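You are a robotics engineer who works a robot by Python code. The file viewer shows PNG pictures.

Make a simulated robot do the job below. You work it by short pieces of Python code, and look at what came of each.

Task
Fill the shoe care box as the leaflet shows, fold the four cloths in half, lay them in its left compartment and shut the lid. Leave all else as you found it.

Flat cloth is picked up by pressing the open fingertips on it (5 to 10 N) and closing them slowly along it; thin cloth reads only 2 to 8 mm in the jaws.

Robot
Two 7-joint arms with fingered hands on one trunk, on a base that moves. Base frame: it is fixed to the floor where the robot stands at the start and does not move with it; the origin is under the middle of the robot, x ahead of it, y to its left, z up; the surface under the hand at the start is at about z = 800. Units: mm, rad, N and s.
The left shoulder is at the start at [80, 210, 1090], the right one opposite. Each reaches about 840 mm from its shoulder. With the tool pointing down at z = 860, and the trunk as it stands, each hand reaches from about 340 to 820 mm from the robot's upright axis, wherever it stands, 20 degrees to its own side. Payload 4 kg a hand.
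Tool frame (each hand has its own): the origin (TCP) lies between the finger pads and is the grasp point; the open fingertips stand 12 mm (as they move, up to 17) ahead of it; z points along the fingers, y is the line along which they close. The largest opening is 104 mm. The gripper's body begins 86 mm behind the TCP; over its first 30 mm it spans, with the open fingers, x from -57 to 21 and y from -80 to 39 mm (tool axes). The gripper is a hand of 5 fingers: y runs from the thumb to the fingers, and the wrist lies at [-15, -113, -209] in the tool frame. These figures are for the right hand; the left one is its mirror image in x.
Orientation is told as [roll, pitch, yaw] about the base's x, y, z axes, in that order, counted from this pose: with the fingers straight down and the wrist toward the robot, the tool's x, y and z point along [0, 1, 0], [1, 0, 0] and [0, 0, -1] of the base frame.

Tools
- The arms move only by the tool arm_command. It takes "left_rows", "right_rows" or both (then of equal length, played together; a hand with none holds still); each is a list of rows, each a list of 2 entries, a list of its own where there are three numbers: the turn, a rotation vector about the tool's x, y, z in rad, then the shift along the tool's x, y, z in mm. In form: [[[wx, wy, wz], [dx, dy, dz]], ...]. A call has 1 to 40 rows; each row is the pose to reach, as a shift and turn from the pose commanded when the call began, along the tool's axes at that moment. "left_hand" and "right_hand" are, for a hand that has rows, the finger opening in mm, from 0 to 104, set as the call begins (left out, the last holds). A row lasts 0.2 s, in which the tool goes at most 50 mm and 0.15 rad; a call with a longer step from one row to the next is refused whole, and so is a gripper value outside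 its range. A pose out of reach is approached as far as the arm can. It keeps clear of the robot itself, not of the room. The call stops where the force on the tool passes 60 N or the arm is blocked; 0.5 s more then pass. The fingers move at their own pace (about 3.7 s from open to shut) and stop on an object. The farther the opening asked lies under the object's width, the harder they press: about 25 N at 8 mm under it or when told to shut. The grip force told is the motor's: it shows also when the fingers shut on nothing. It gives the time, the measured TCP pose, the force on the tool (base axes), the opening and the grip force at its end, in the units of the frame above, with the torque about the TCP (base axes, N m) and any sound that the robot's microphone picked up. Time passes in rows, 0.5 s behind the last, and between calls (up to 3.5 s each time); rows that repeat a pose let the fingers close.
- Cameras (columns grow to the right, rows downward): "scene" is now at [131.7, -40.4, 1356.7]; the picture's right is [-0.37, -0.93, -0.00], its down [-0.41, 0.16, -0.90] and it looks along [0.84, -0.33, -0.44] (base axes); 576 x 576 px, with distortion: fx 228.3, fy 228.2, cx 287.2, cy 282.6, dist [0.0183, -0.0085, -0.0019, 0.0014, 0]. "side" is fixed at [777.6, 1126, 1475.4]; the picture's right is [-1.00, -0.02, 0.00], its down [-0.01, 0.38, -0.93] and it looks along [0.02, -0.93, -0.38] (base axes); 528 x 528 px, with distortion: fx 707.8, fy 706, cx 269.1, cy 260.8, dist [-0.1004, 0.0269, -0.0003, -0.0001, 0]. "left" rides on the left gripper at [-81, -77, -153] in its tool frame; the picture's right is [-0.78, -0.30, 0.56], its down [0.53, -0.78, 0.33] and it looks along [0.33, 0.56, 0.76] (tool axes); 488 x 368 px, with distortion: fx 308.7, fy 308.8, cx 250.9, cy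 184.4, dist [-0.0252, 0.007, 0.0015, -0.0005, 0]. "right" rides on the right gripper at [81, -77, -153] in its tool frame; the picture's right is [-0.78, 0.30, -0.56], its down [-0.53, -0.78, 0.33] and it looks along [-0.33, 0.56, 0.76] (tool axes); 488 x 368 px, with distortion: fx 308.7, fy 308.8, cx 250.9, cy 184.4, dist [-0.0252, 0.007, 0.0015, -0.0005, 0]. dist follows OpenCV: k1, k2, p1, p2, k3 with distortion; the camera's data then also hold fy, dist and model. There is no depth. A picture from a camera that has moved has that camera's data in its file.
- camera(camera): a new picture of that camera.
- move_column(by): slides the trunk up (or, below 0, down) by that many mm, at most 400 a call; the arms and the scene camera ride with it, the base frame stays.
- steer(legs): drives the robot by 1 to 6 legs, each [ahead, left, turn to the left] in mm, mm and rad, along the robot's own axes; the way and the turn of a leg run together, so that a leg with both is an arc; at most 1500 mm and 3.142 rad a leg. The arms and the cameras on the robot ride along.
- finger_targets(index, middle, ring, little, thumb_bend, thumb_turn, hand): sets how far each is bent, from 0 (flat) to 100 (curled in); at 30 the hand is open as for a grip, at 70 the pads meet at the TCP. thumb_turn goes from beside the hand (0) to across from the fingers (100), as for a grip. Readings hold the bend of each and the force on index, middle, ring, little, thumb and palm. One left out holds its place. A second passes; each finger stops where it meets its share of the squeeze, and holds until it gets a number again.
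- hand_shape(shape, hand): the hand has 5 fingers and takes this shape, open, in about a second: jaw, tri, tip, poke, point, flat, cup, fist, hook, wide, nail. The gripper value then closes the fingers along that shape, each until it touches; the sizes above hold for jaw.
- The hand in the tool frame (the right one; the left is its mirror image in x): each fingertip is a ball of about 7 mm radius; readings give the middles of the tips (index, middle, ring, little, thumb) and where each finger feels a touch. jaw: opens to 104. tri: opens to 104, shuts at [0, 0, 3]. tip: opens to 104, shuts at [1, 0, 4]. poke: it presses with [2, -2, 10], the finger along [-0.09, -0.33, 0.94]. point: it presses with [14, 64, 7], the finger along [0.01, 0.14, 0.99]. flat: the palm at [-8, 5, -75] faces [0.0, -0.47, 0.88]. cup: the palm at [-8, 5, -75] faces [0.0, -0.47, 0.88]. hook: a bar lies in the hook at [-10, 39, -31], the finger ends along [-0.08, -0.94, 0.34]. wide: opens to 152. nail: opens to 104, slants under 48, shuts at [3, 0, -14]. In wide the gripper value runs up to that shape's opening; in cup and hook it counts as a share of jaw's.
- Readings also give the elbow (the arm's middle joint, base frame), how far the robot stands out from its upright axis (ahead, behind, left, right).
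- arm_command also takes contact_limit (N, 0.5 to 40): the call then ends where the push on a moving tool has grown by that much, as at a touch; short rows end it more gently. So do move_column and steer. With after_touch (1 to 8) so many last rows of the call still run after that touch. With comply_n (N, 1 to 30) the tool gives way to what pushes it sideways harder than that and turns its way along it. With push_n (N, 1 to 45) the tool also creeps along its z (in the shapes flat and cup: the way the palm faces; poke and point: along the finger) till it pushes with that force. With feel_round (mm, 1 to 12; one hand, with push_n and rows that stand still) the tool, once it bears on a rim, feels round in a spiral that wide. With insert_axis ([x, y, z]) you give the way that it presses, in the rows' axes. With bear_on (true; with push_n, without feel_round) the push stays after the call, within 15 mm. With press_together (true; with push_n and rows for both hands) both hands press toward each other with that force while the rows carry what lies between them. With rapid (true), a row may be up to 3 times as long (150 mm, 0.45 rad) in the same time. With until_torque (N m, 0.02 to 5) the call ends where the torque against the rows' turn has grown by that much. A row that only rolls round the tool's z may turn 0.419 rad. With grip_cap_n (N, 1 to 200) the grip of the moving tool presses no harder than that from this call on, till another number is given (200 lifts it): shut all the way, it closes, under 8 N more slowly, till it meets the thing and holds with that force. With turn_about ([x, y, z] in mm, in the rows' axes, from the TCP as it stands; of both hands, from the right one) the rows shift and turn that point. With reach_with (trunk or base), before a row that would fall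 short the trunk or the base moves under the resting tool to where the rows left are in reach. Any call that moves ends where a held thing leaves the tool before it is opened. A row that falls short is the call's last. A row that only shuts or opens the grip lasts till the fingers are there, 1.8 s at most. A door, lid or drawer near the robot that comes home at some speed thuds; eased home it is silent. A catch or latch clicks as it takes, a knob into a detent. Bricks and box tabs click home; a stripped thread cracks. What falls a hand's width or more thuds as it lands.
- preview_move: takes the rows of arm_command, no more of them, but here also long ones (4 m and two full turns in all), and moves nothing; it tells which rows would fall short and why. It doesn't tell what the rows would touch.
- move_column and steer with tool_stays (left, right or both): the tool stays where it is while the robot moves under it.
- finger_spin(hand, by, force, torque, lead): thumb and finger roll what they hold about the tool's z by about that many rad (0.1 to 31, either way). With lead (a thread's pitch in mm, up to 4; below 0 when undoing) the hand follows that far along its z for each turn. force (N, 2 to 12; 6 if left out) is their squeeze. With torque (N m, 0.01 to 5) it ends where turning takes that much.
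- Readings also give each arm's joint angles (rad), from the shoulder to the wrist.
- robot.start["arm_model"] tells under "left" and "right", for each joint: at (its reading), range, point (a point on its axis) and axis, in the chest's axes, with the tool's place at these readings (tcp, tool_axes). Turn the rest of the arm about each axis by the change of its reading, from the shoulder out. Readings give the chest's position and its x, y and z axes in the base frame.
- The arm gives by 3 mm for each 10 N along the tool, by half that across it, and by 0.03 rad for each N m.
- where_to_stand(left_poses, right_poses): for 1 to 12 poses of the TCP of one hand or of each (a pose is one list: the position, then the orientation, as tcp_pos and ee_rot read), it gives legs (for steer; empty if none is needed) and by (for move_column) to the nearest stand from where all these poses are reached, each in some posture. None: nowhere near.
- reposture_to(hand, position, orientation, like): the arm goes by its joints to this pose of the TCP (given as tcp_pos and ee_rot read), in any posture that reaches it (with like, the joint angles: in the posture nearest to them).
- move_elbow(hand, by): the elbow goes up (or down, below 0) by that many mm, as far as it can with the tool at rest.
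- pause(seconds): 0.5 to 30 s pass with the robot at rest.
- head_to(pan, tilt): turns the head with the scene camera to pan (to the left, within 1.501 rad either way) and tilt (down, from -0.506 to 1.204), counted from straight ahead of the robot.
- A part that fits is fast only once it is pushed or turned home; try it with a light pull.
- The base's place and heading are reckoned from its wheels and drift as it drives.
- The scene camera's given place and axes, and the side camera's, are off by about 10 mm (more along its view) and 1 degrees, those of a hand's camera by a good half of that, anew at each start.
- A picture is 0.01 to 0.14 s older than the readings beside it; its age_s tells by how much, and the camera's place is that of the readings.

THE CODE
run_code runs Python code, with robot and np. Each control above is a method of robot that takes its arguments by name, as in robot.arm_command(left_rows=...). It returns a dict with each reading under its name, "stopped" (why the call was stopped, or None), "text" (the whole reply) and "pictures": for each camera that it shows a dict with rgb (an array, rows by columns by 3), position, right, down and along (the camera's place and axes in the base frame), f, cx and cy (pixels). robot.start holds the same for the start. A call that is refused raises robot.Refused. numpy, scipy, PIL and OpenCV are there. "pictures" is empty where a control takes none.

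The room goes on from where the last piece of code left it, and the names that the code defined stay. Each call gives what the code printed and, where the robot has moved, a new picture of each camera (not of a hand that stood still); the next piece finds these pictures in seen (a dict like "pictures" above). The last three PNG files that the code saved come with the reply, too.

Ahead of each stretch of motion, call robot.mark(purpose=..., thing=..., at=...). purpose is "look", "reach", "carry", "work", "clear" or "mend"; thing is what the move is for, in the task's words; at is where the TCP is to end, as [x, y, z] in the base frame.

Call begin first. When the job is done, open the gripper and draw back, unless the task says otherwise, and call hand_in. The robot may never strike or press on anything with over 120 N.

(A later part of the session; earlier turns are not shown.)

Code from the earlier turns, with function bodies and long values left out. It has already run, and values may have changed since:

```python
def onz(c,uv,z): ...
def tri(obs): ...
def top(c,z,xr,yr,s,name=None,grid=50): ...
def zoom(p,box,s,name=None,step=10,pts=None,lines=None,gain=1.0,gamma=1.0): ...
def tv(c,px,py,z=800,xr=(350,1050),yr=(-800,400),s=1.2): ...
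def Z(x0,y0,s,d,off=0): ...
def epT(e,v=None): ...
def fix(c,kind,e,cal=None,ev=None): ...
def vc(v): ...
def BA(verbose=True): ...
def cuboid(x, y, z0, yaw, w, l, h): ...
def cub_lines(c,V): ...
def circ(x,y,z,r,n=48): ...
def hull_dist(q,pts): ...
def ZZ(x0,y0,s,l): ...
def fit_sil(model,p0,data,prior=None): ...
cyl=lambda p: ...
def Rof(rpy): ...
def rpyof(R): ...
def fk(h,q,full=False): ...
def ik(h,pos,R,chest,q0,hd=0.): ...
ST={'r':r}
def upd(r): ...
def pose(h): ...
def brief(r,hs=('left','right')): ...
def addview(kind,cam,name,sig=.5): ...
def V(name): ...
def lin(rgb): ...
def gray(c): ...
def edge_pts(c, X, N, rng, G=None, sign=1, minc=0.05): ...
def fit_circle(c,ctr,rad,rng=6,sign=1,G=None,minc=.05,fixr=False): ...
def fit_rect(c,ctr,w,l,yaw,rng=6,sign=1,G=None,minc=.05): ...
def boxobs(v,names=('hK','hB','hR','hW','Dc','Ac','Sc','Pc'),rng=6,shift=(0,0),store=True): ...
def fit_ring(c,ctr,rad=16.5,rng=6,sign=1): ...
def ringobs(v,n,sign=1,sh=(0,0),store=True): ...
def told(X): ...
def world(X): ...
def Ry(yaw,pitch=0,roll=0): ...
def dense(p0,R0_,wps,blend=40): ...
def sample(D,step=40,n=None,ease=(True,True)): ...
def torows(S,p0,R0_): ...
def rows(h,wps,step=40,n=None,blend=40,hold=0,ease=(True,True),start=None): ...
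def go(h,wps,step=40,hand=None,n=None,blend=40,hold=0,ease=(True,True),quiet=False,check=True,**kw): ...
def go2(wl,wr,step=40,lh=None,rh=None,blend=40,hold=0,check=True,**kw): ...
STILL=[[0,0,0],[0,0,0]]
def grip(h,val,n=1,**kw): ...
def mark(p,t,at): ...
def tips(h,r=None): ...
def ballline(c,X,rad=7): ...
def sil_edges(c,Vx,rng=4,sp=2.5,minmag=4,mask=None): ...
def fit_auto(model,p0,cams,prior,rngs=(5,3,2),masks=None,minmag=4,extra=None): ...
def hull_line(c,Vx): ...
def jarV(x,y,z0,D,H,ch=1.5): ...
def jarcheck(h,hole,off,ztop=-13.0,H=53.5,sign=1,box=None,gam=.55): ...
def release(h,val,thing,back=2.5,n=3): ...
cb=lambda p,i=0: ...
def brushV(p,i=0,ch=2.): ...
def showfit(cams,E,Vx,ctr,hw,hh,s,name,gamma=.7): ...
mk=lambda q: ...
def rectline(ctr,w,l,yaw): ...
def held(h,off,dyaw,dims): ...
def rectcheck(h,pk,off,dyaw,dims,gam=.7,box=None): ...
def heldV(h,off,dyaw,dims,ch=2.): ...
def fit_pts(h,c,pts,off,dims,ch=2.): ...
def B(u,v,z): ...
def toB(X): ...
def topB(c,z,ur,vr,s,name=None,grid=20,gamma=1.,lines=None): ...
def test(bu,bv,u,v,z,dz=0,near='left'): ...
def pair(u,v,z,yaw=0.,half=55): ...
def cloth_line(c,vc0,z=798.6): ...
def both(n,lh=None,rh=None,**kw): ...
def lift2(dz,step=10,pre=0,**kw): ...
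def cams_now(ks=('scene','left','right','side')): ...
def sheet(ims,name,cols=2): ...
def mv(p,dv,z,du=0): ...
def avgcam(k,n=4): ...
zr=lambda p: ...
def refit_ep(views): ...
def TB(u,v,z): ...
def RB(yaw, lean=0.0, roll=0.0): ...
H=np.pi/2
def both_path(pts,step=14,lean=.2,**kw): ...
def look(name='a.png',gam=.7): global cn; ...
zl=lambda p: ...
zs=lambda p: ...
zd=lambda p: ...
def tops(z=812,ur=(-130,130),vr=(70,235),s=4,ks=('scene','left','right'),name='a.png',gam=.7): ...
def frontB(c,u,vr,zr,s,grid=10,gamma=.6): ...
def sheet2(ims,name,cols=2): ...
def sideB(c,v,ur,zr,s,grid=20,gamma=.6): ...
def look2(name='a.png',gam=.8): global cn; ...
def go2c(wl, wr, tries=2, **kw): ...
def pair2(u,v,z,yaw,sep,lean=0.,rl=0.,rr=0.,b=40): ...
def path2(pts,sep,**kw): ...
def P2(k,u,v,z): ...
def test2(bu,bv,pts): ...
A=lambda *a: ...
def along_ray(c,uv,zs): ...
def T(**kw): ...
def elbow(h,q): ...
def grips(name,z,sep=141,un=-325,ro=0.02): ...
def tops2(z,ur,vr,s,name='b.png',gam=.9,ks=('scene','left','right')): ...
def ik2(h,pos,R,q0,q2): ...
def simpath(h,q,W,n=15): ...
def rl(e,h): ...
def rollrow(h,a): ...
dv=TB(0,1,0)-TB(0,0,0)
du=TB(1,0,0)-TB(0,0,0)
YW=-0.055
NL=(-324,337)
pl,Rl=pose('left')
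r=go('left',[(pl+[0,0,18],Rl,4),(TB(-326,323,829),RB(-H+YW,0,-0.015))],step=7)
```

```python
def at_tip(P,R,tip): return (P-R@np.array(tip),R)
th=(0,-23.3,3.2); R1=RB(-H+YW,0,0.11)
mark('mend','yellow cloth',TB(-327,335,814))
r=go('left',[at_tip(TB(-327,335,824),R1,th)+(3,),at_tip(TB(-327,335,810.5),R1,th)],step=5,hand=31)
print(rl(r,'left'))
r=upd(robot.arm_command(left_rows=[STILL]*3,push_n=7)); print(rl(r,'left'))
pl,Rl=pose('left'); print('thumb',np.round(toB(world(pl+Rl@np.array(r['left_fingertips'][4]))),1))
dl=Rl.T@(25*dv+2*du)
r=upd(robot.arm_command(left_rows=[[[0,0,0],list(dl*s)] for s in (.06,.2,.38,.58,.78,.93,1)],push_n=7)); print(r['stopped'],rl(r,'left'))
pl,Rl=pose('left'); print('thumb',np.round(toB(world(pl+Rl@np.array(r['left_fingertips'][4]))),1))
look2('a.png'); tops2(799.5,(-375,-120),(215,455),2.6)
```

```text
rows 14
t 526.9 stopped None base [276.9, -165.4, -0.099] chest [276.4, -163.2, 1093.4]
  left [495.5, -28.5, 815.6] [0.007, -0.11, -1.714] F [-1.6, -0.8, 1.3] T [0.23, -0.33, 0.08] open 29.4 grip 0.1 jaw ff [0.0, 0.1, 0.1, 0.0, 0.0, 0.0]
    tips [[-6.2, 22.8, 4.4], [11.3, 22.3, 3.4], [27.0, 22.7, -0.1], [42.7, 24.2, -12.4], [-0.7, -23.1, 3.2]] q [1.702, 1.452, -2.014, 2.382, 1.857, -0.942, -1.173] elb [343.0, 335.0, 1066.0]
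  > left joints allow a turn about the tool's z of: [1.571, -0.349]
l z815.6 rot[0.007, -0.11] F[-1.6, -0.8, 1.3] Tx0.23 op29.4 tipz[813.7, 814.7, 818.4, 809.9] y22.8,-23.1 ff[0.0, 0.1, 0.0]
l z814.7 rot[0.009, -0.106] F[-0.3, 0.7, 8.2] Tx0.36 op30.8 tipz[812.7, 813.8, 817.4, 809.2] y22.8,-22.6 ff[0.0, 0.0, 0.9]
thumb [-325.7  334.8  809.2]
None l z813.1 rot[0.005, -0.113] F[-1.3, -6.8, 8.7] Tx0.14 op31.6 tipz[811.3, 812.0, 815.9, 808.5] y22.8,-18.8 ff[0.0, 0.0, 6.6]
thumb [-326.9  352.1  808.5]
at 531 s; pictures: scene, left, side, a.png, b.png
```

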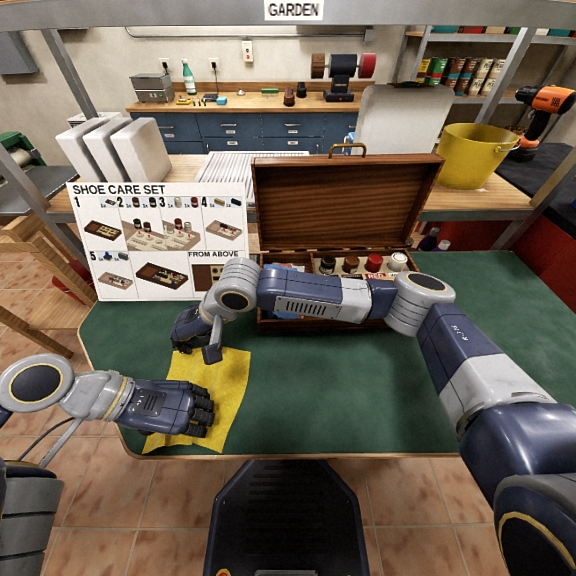

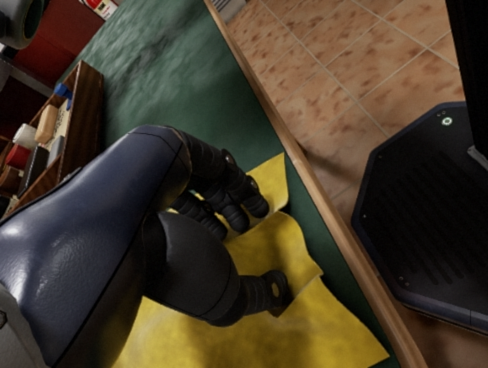

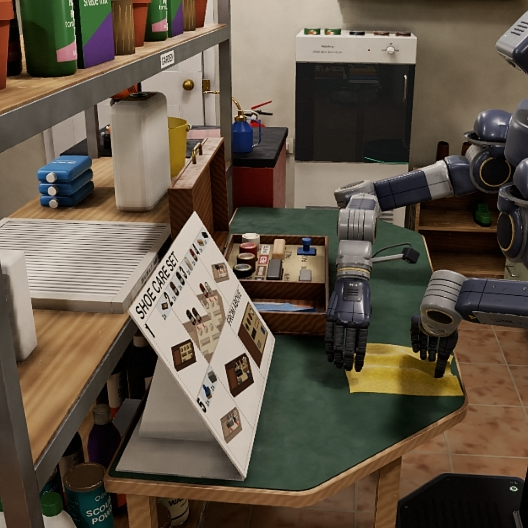

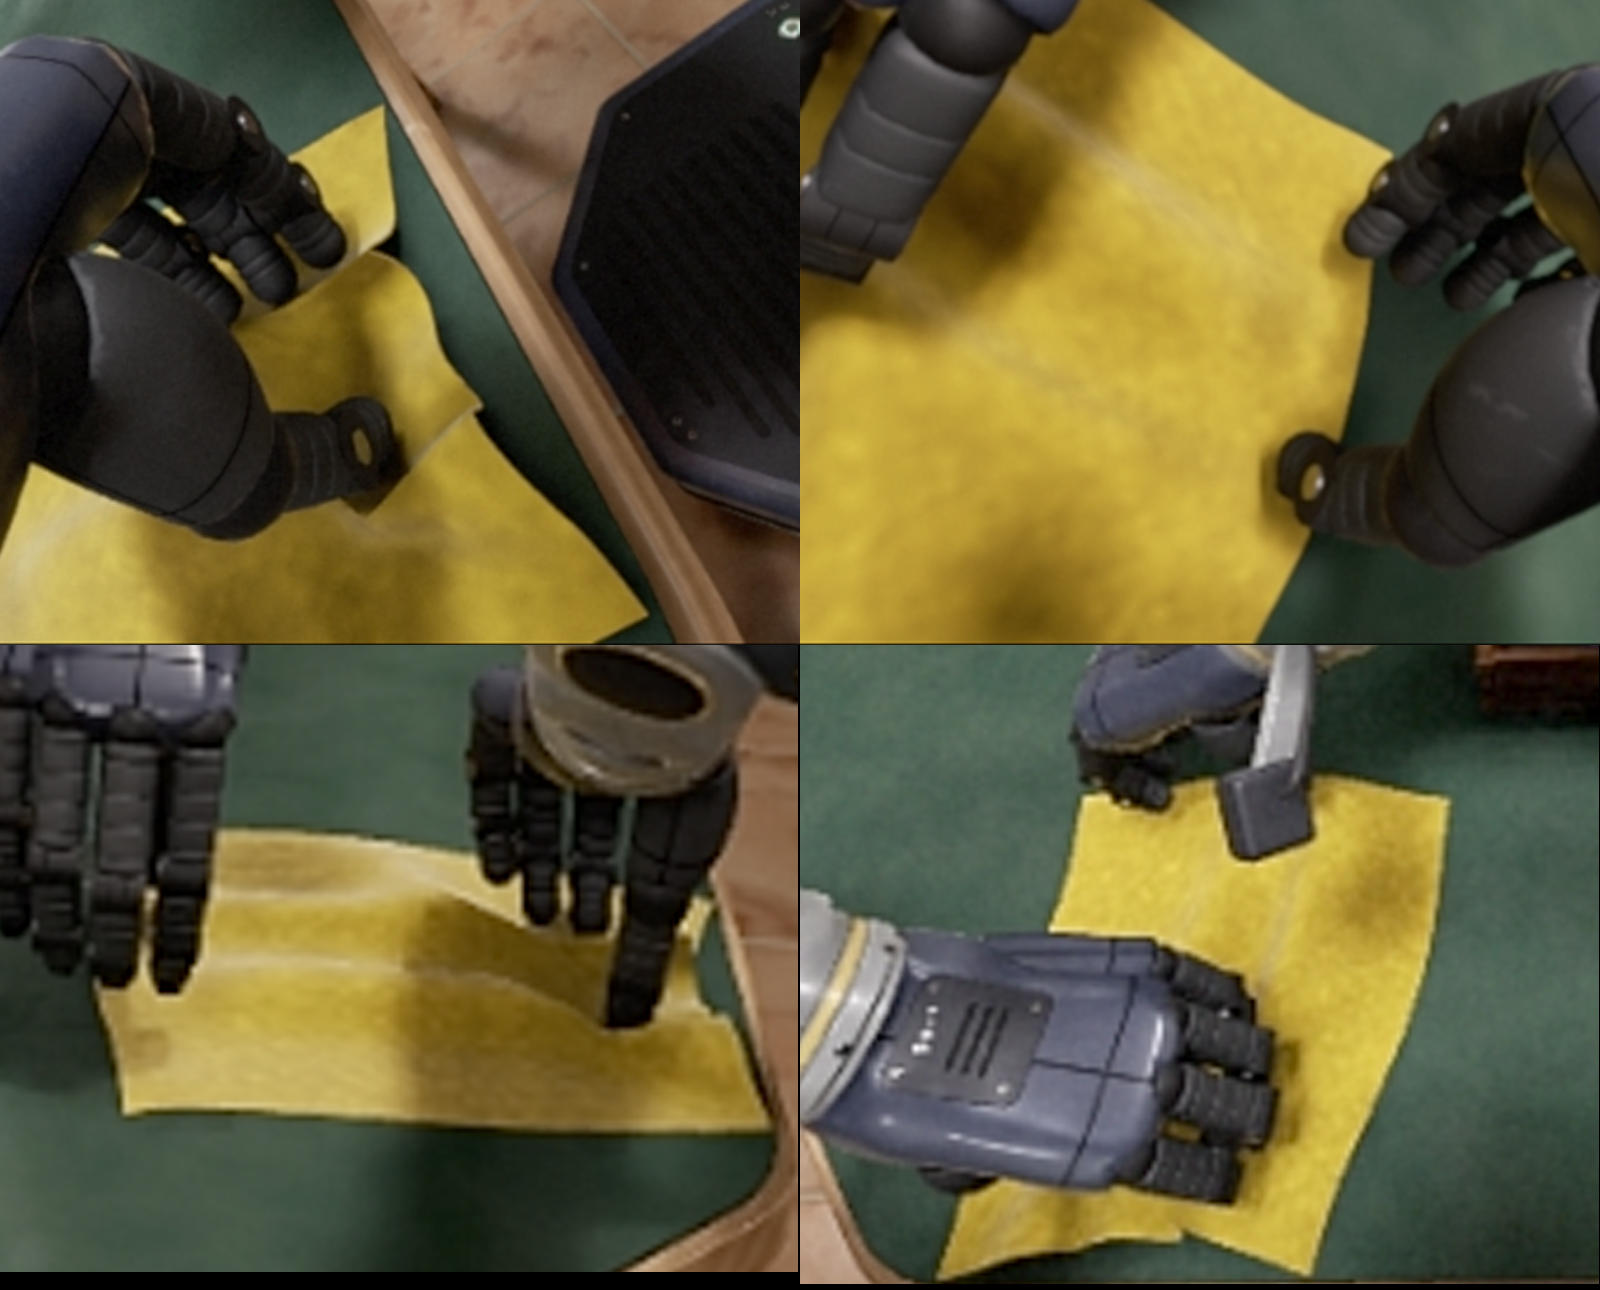

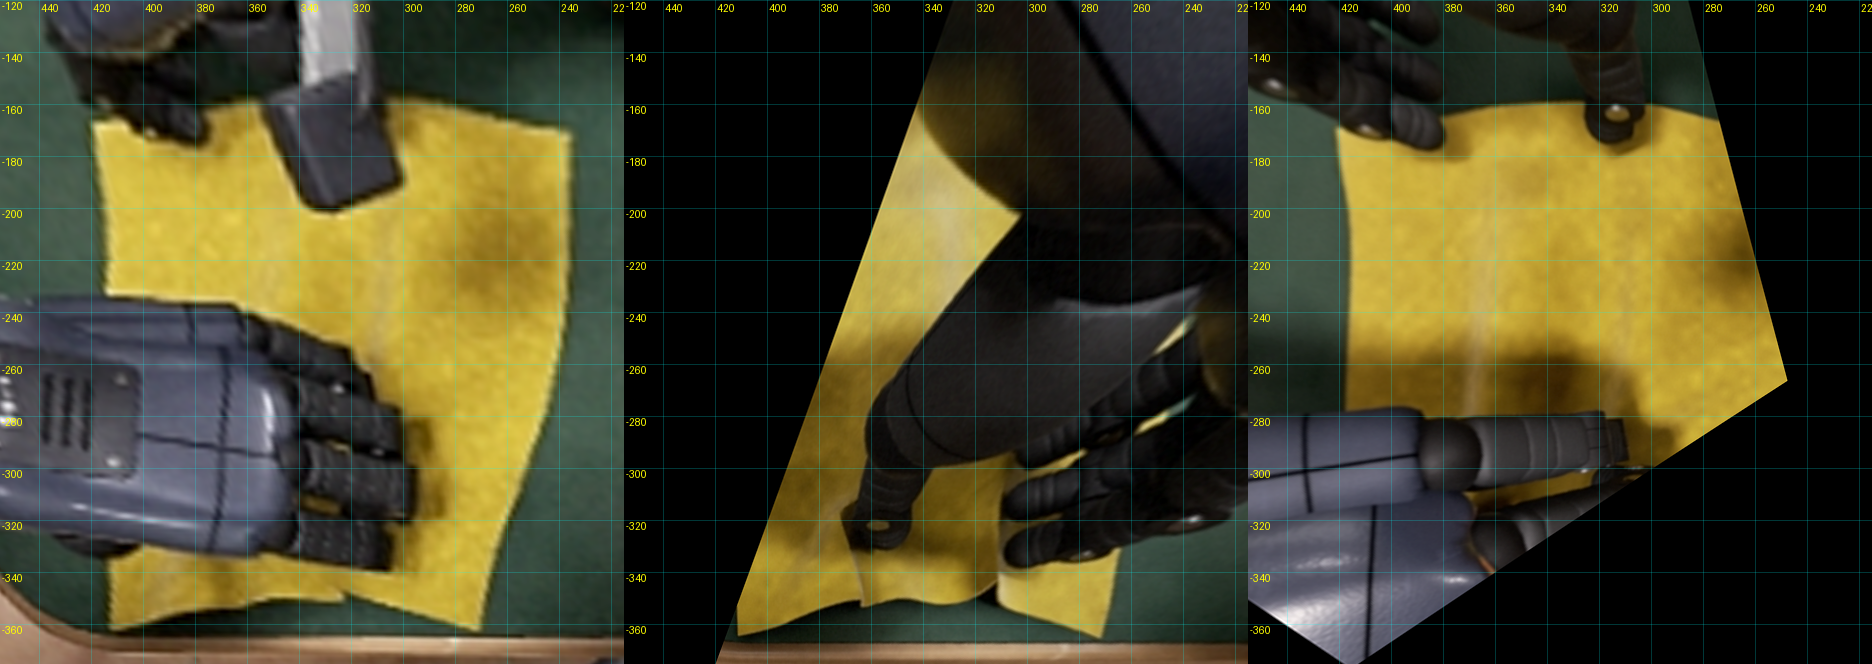

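```python
pl,Rl=pose('left'); ix=np.array(ST['r']['left_fingertips'][0]); c=toB(world(pl+Rl@ix)); print(c)
R2=RB(-H-.06,0.06,-.11)
mark('mend','yellow cloth',TB(-327,285,814))
r=go('left',[at_tip(TB(c[0],c[1]-1,812),RB(-H-.06,0.03,-.02),ix)+(2,),at_tip(TB(c[0],c[1]-3,809.5),R2,ix)],n=4); print(rl(r,'left'))
pl,Rl=pose('left'); dl=Rl.T@(-41*dv+4*du)
r=upd(robot.arm_command(left_rows=[STILL]*3+[[[0,0,0],list(dl*s)] for s in (.04,.13,.26,.41,.57,.72,.86,.96,1)],push_n=8)); print(r['stopped'],rl(r,'left'),r['left_joint angles'])
look2('a.png'); tops2(799.5,(-375,-120),(215,455),2.6)
```

```text
[-334.3  310.9  811.3]
rows 4
t 532.3 stopped None base [276.9, -165.4, -0.097] chest [276.6, -163.2, 1093.9]
  left [498.9, -8.1, 813.2] [0.056, 0.11, -1.709] F [-1.9, -0.4, 0.8] T [0.05, -0.19, 0.08] open 20.6 grip 3.3 jaw ff [0.1, 0.1, 0.0, 0.1, 0.0, 0.1]
    tips [[-5.4, 13.7, 3.1], [12.2, 15.9, 3.7], [26.8, 14.1, 0.6], [42.4, 15.6, -12.1], [-1.8, -9.8, 1.3]] q [1.593, 1.574, -1.981, 2.48, 1.62, -0.901, -0.885] elb [376.0, 338.0, 1103.0]
  > left joints allow a turn about the tool's z of: [1.396, 0.0]
l z813.2 rot[0.056, 0.11] F[-1.9, -0.4, 0.8] Tx0.05 op20.6 tipz[808.3, 808.5, 812.5, 812.9] y13.7,-9.8 ff[0.1, 0.1, 0.0]
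None l z810.3 rot[0.054, 0.117] F[-1.4, 6.5, 10.3] Tx-0.09 op17.2 tipz[807.9, 807.6, 810.6, 809.0] y7.7,-17.8 ff[0.1, 0.1, 0.0] [1.346, 1.487, -1.979, 2.494, 1.401, -0.904, -0.531]
at 536 s; pictures: scene, left, side, a.png, b.png
```

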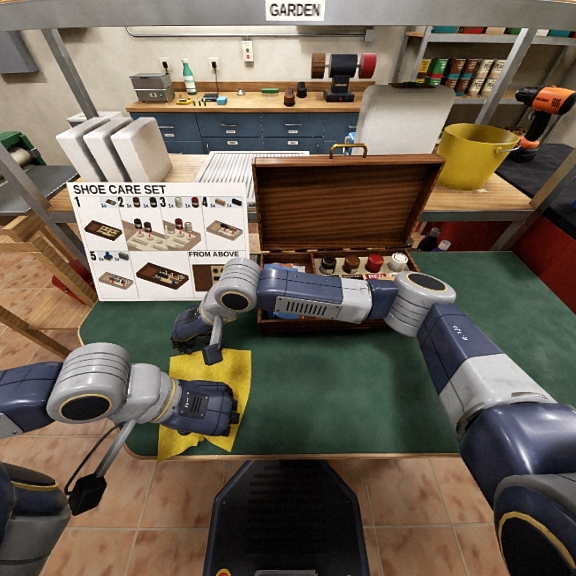

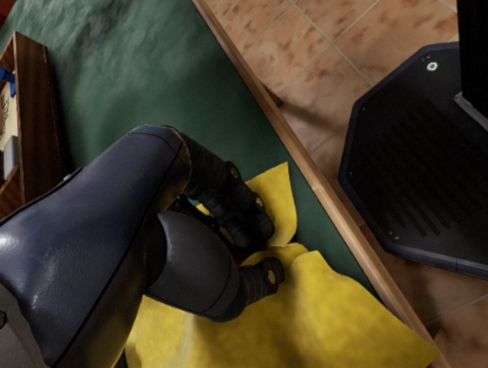

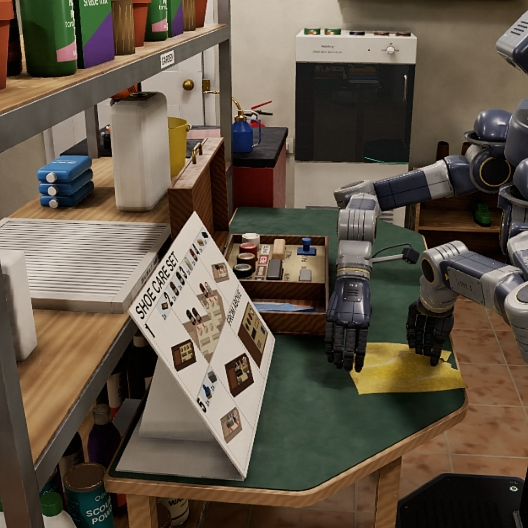

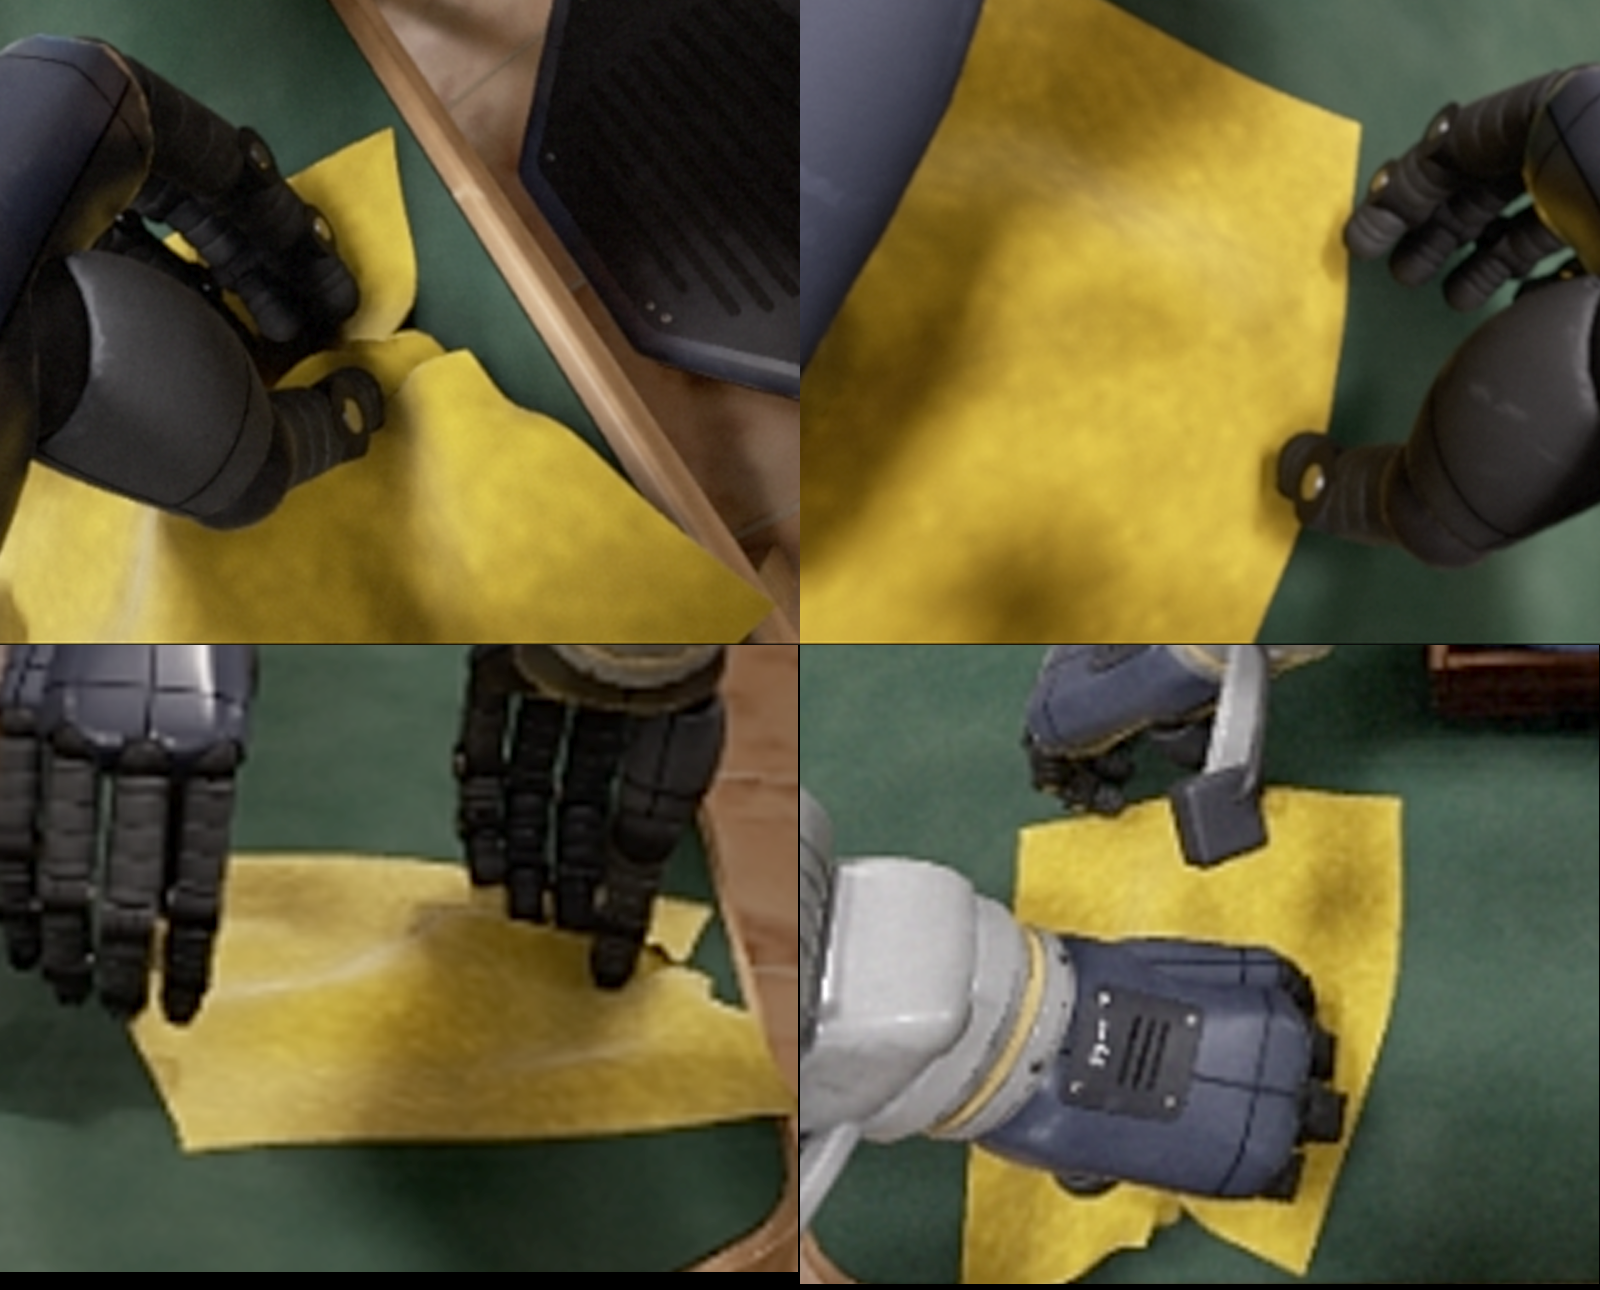

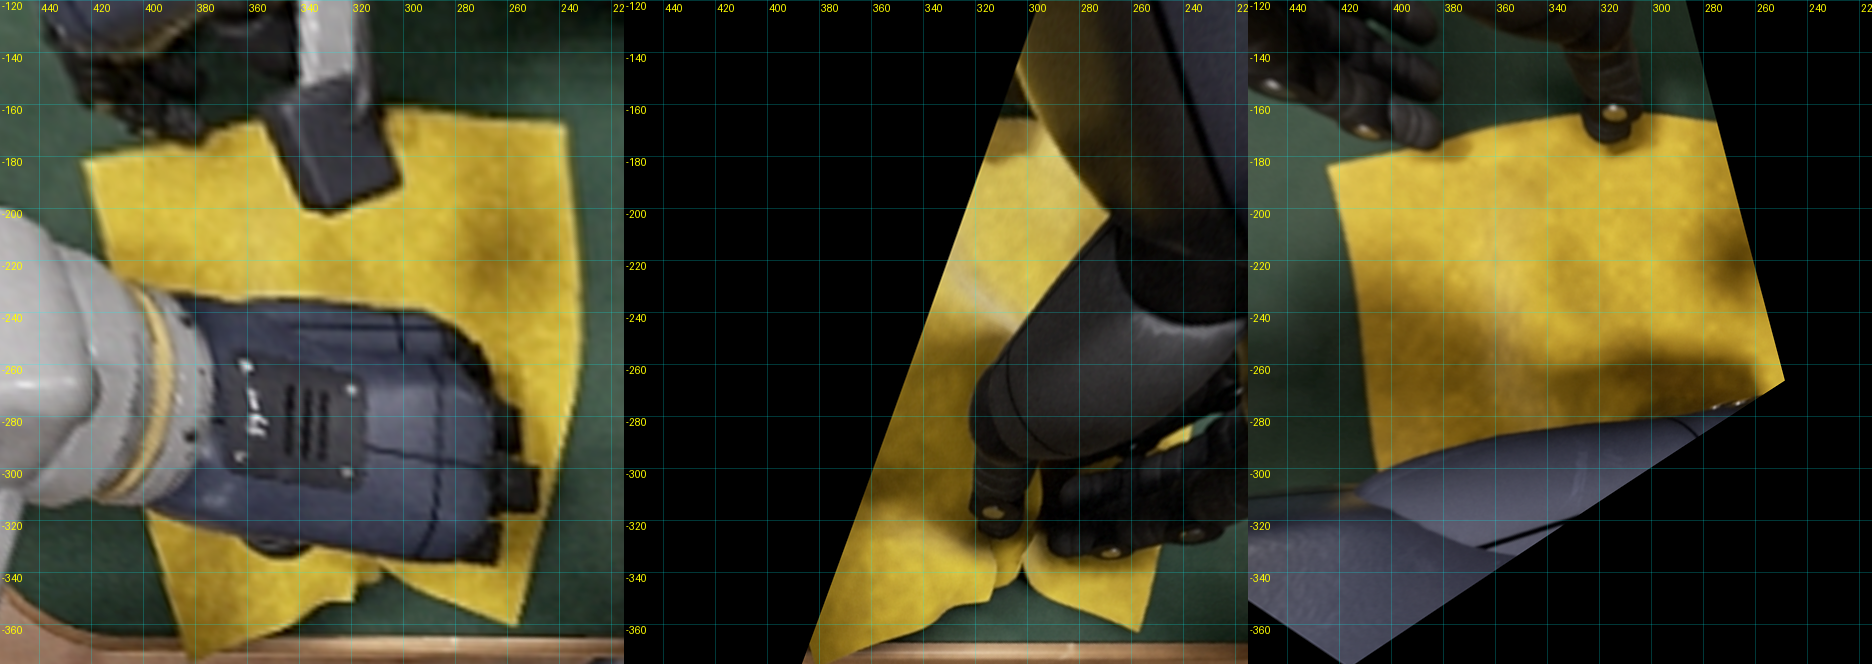

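```python
pl,Rl=pose('left')
mark('mend','yellow cloth',TB(-330,362,815))
r=go('left',[(pl+[0,0,26],Rl)],n=3,quiet=True)
RL=RB(-H-.05,0.03,0.16); RR=RB(H-.05,0.05,-0.16)
wl=[(TB(-328,330,845),RB(-H-.05,0.03,.05),15),(TB(-330,362,836),RL,10),(TB(-330,362,820),RL)]
wr=[(TB(-185,285,850),RB(H-.05,.03,-.1),25),(TB(-250,245,852),RR,25),(TB(-320,258,838),RR,10),(TB(-322,264,820),RR)]
r=go2(wl,wr,step=22,lh=0,rh=0)
for h in ('left','right'): print(rl(r,h))
look2('a.png'); tops2(799.5,(-385,-130),(215,455),2.6)
```

```text
rows 13
t 540.1 stopped None base [276.9, -165.4, -0.097] chest [275.8, -163.5, 1094.2]
  left [497.2, 19.9, 819.9] [0.037, -0.157, -1.705] F [-1.6, -0.3, 2.0] T [0.21, -0.22, 0.08] open 0.0 grip 3.2 jaw ff [0.1, 0.1, 0.1, 0.1, 0.0, 0.0]
    tips [[-5.9, 3.9, 4.1], [11.2, 2.2, 2.6], [26.1, 4.0, -0.1], [42.3, 5.2, -12.2], [0.4, -6.2, 2.5]] q [1.827, 1.686, -2.087, 2.288, 2.238, -0.909, -1.658] elb [307.0, 327.0, 1139.0]
  right [496.6, -78.1, 819.9] [-0.042, -0.159, 1.433] F [-1.1, -1.9, 2.6] T [0.01, -0.17, -0.03] open 0.0 grip 3.3 jaw ff [0.0, 0.0, 0.1, 0.0, 0.0, 0.1]
    tips [[6.2, 4.2, 3.4], [-11.4, 3.3, 3.7], [-28.2, 4.4, -0.5], [-42.8, 4.6, -12.2], [-0.4, -4.6, 2.9]] q [0.351, 0.935, -1.714, 2.218, 0.686, -1.084, 0.332] elb [546.0, -503.0, 919.0]
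  > left joints allow a turn about the tool's z of: [2.967, -0.175]
  > right joints allow a turn about the tool's z of: [1.222, -3.142]
l z819.9 rot[0.037, -0.157] F[-1.6, -0.3, 2.0] Tx0.21 op0.0 tipz[816.2, 818.1, 821.6, 816.5] y3.9,-6.2 ff[0.1, 0.1, 0.0]
r z819.9 rot[-0.042, -0.159] F[-1.1, -1.9, 2.6] Tx0.01 op0.0 tipz[817.0, 817.2, 822.3, 816.3] y4.2,-4.6 ff[0.0, 0.0, 0.0]
at 540 s; pictures: scene, right, left, side, a.png, b.png
```

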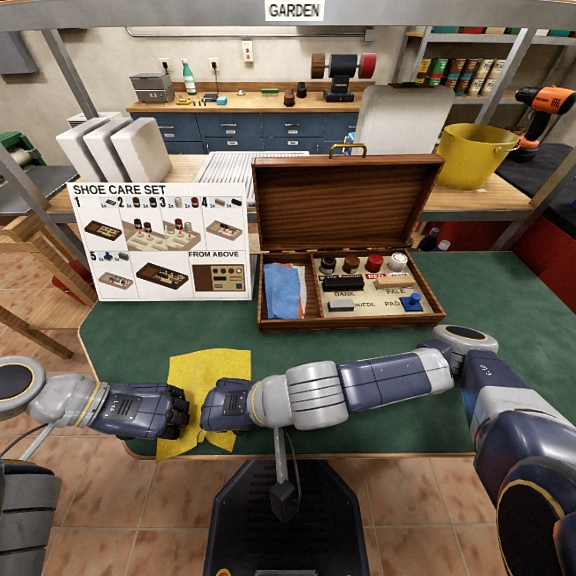

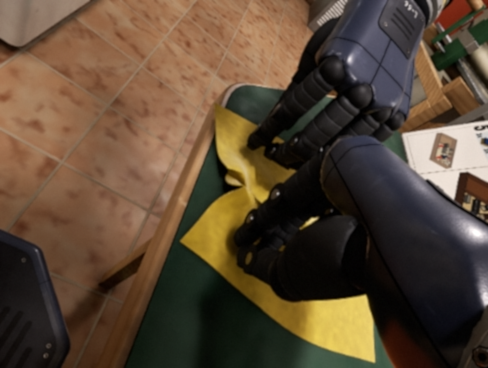

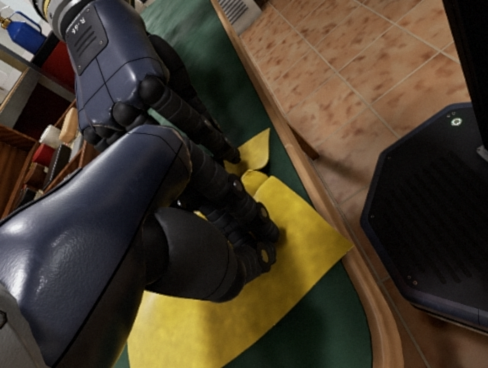

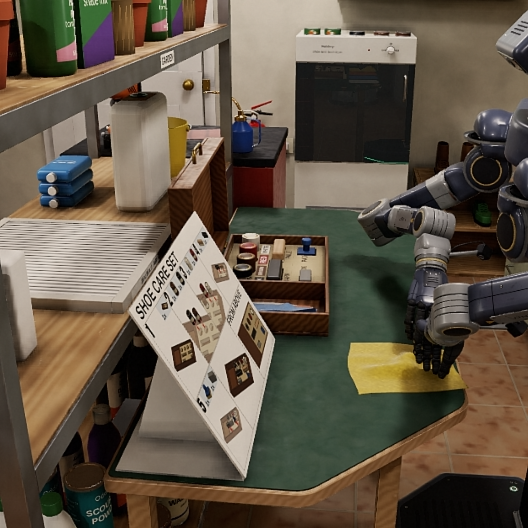

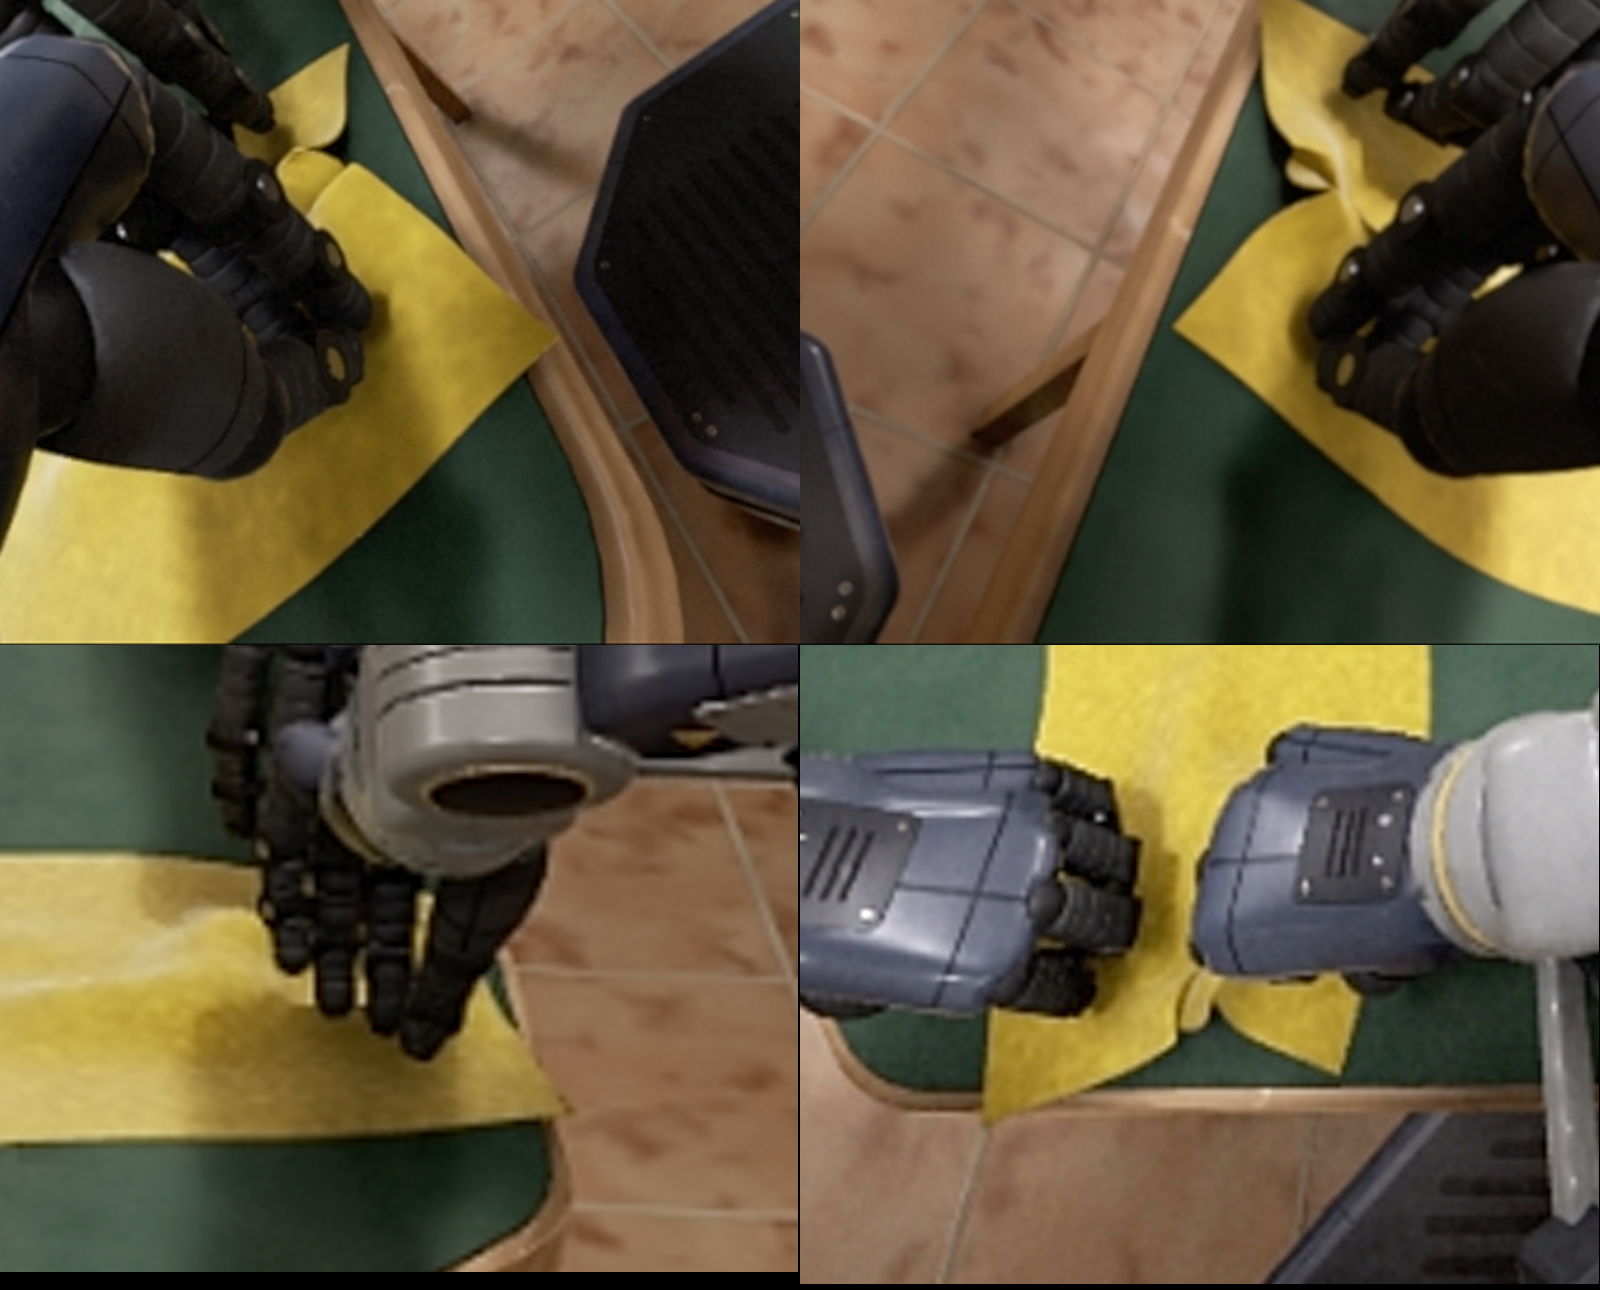

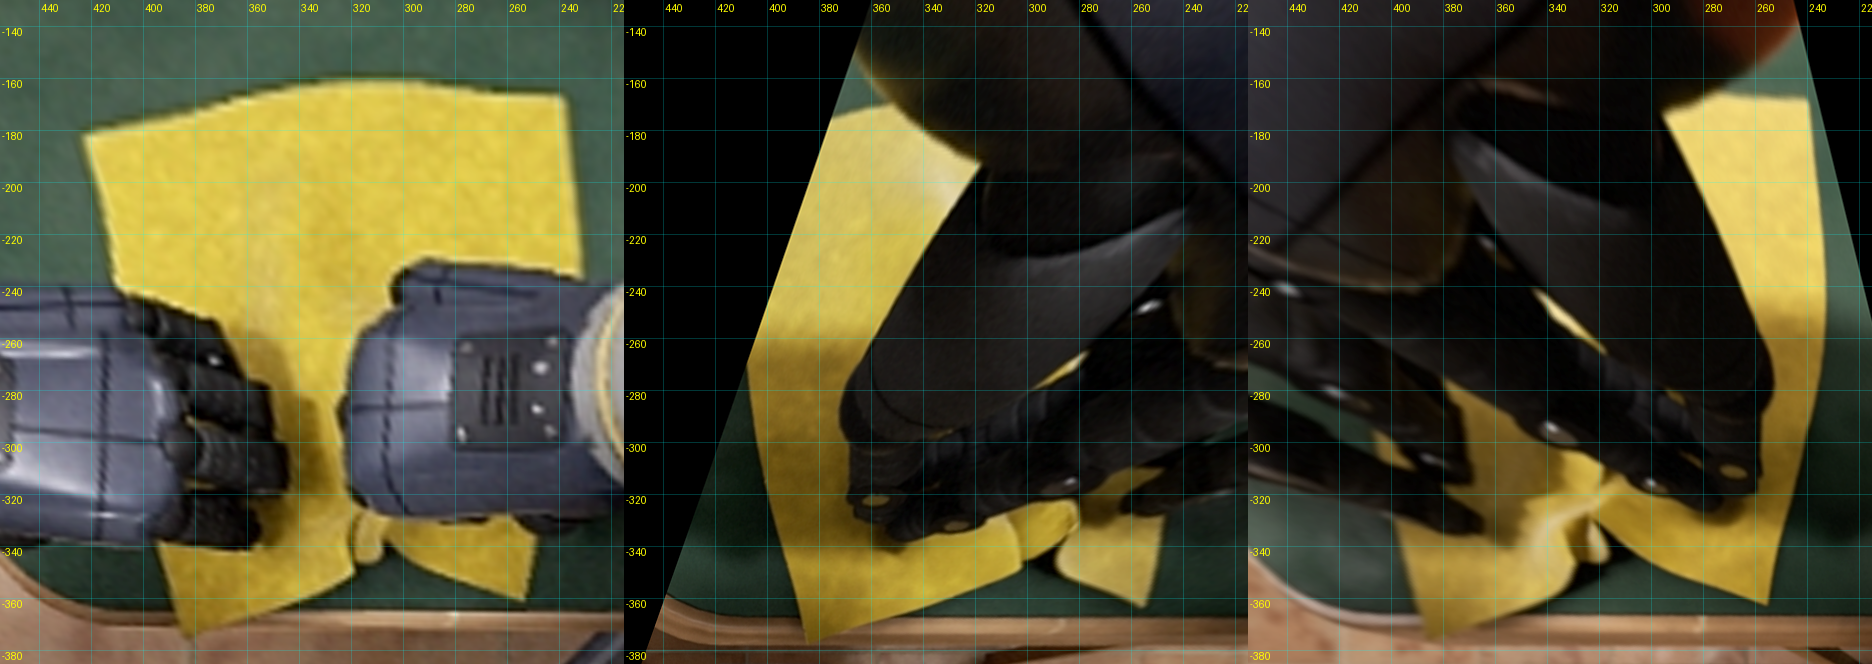

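```python
pl,Rl=pose('left'); pr,Rr=pose('right')
dn=np.array([0,0,-1.])
r=upd(robot.arm_command(left_rows=[[[0,0,0],list(Rl.T@dn*s)] for s in (3,5.5)],right_rows=[[[0,0,0],list(Rr.T@dn*s)] for s in (3,5.5)]))
dl=Rl.T@(21*dv+6*du); dr=Rr.T@(-26*dv+3*du)
S=(0,0,0,.05,.17,.33,.51,.69,.85,.96,1)
a=dict(left_rows=[[[0,0,0],list(dl*s)] for s in S],right_rows=[[[0,0,0],list(dr*s)] for s in S])
print(robot.preview_move(**a)['text'][:200])
r=upd(robot.arm_command(**a,push_n=7)); print(r['stopped'])
for h in ('left','right'): print(rl(r,h),np.round(toB(world(pose(h)[0])),1))
look2('a.png'); tops2(799.5,(-385,-130),(200,440),2.6)
```

```text
every row is in reach
left fingertips at the last pose, as now bent (base frame): [[499.0, 37.0, 811.0], [516.0, 37.0, 813.0], [532.0, 33.0, 816.0], [546.0, 32.0, 829.0], [506.0, 46.0, 812.0]]
right f
None
l z811.1 rot[0.033, -0.169] F[-2.7, -9.6, 11.4] Tx0.36 op0.0 tipz[806.7, 808.5, 811.8, 811.1] y5.7,1.4 ff[0.0, 0.1, 0.0] [-325.3  376.5  811.1]
r z811.3 rot[-0.042, -0.169] F[-0.6, 4.0, 9.1] Tx-0.02 op0.0 tipz[807.7, 807.9, 811.9, 810.1] y3.1,0.8 ff[0.0, 0.0, 0.0] [-319.6  239.7  811.3]
at 546 s; pictures: scene, right, left, side, a.png, b.png
```

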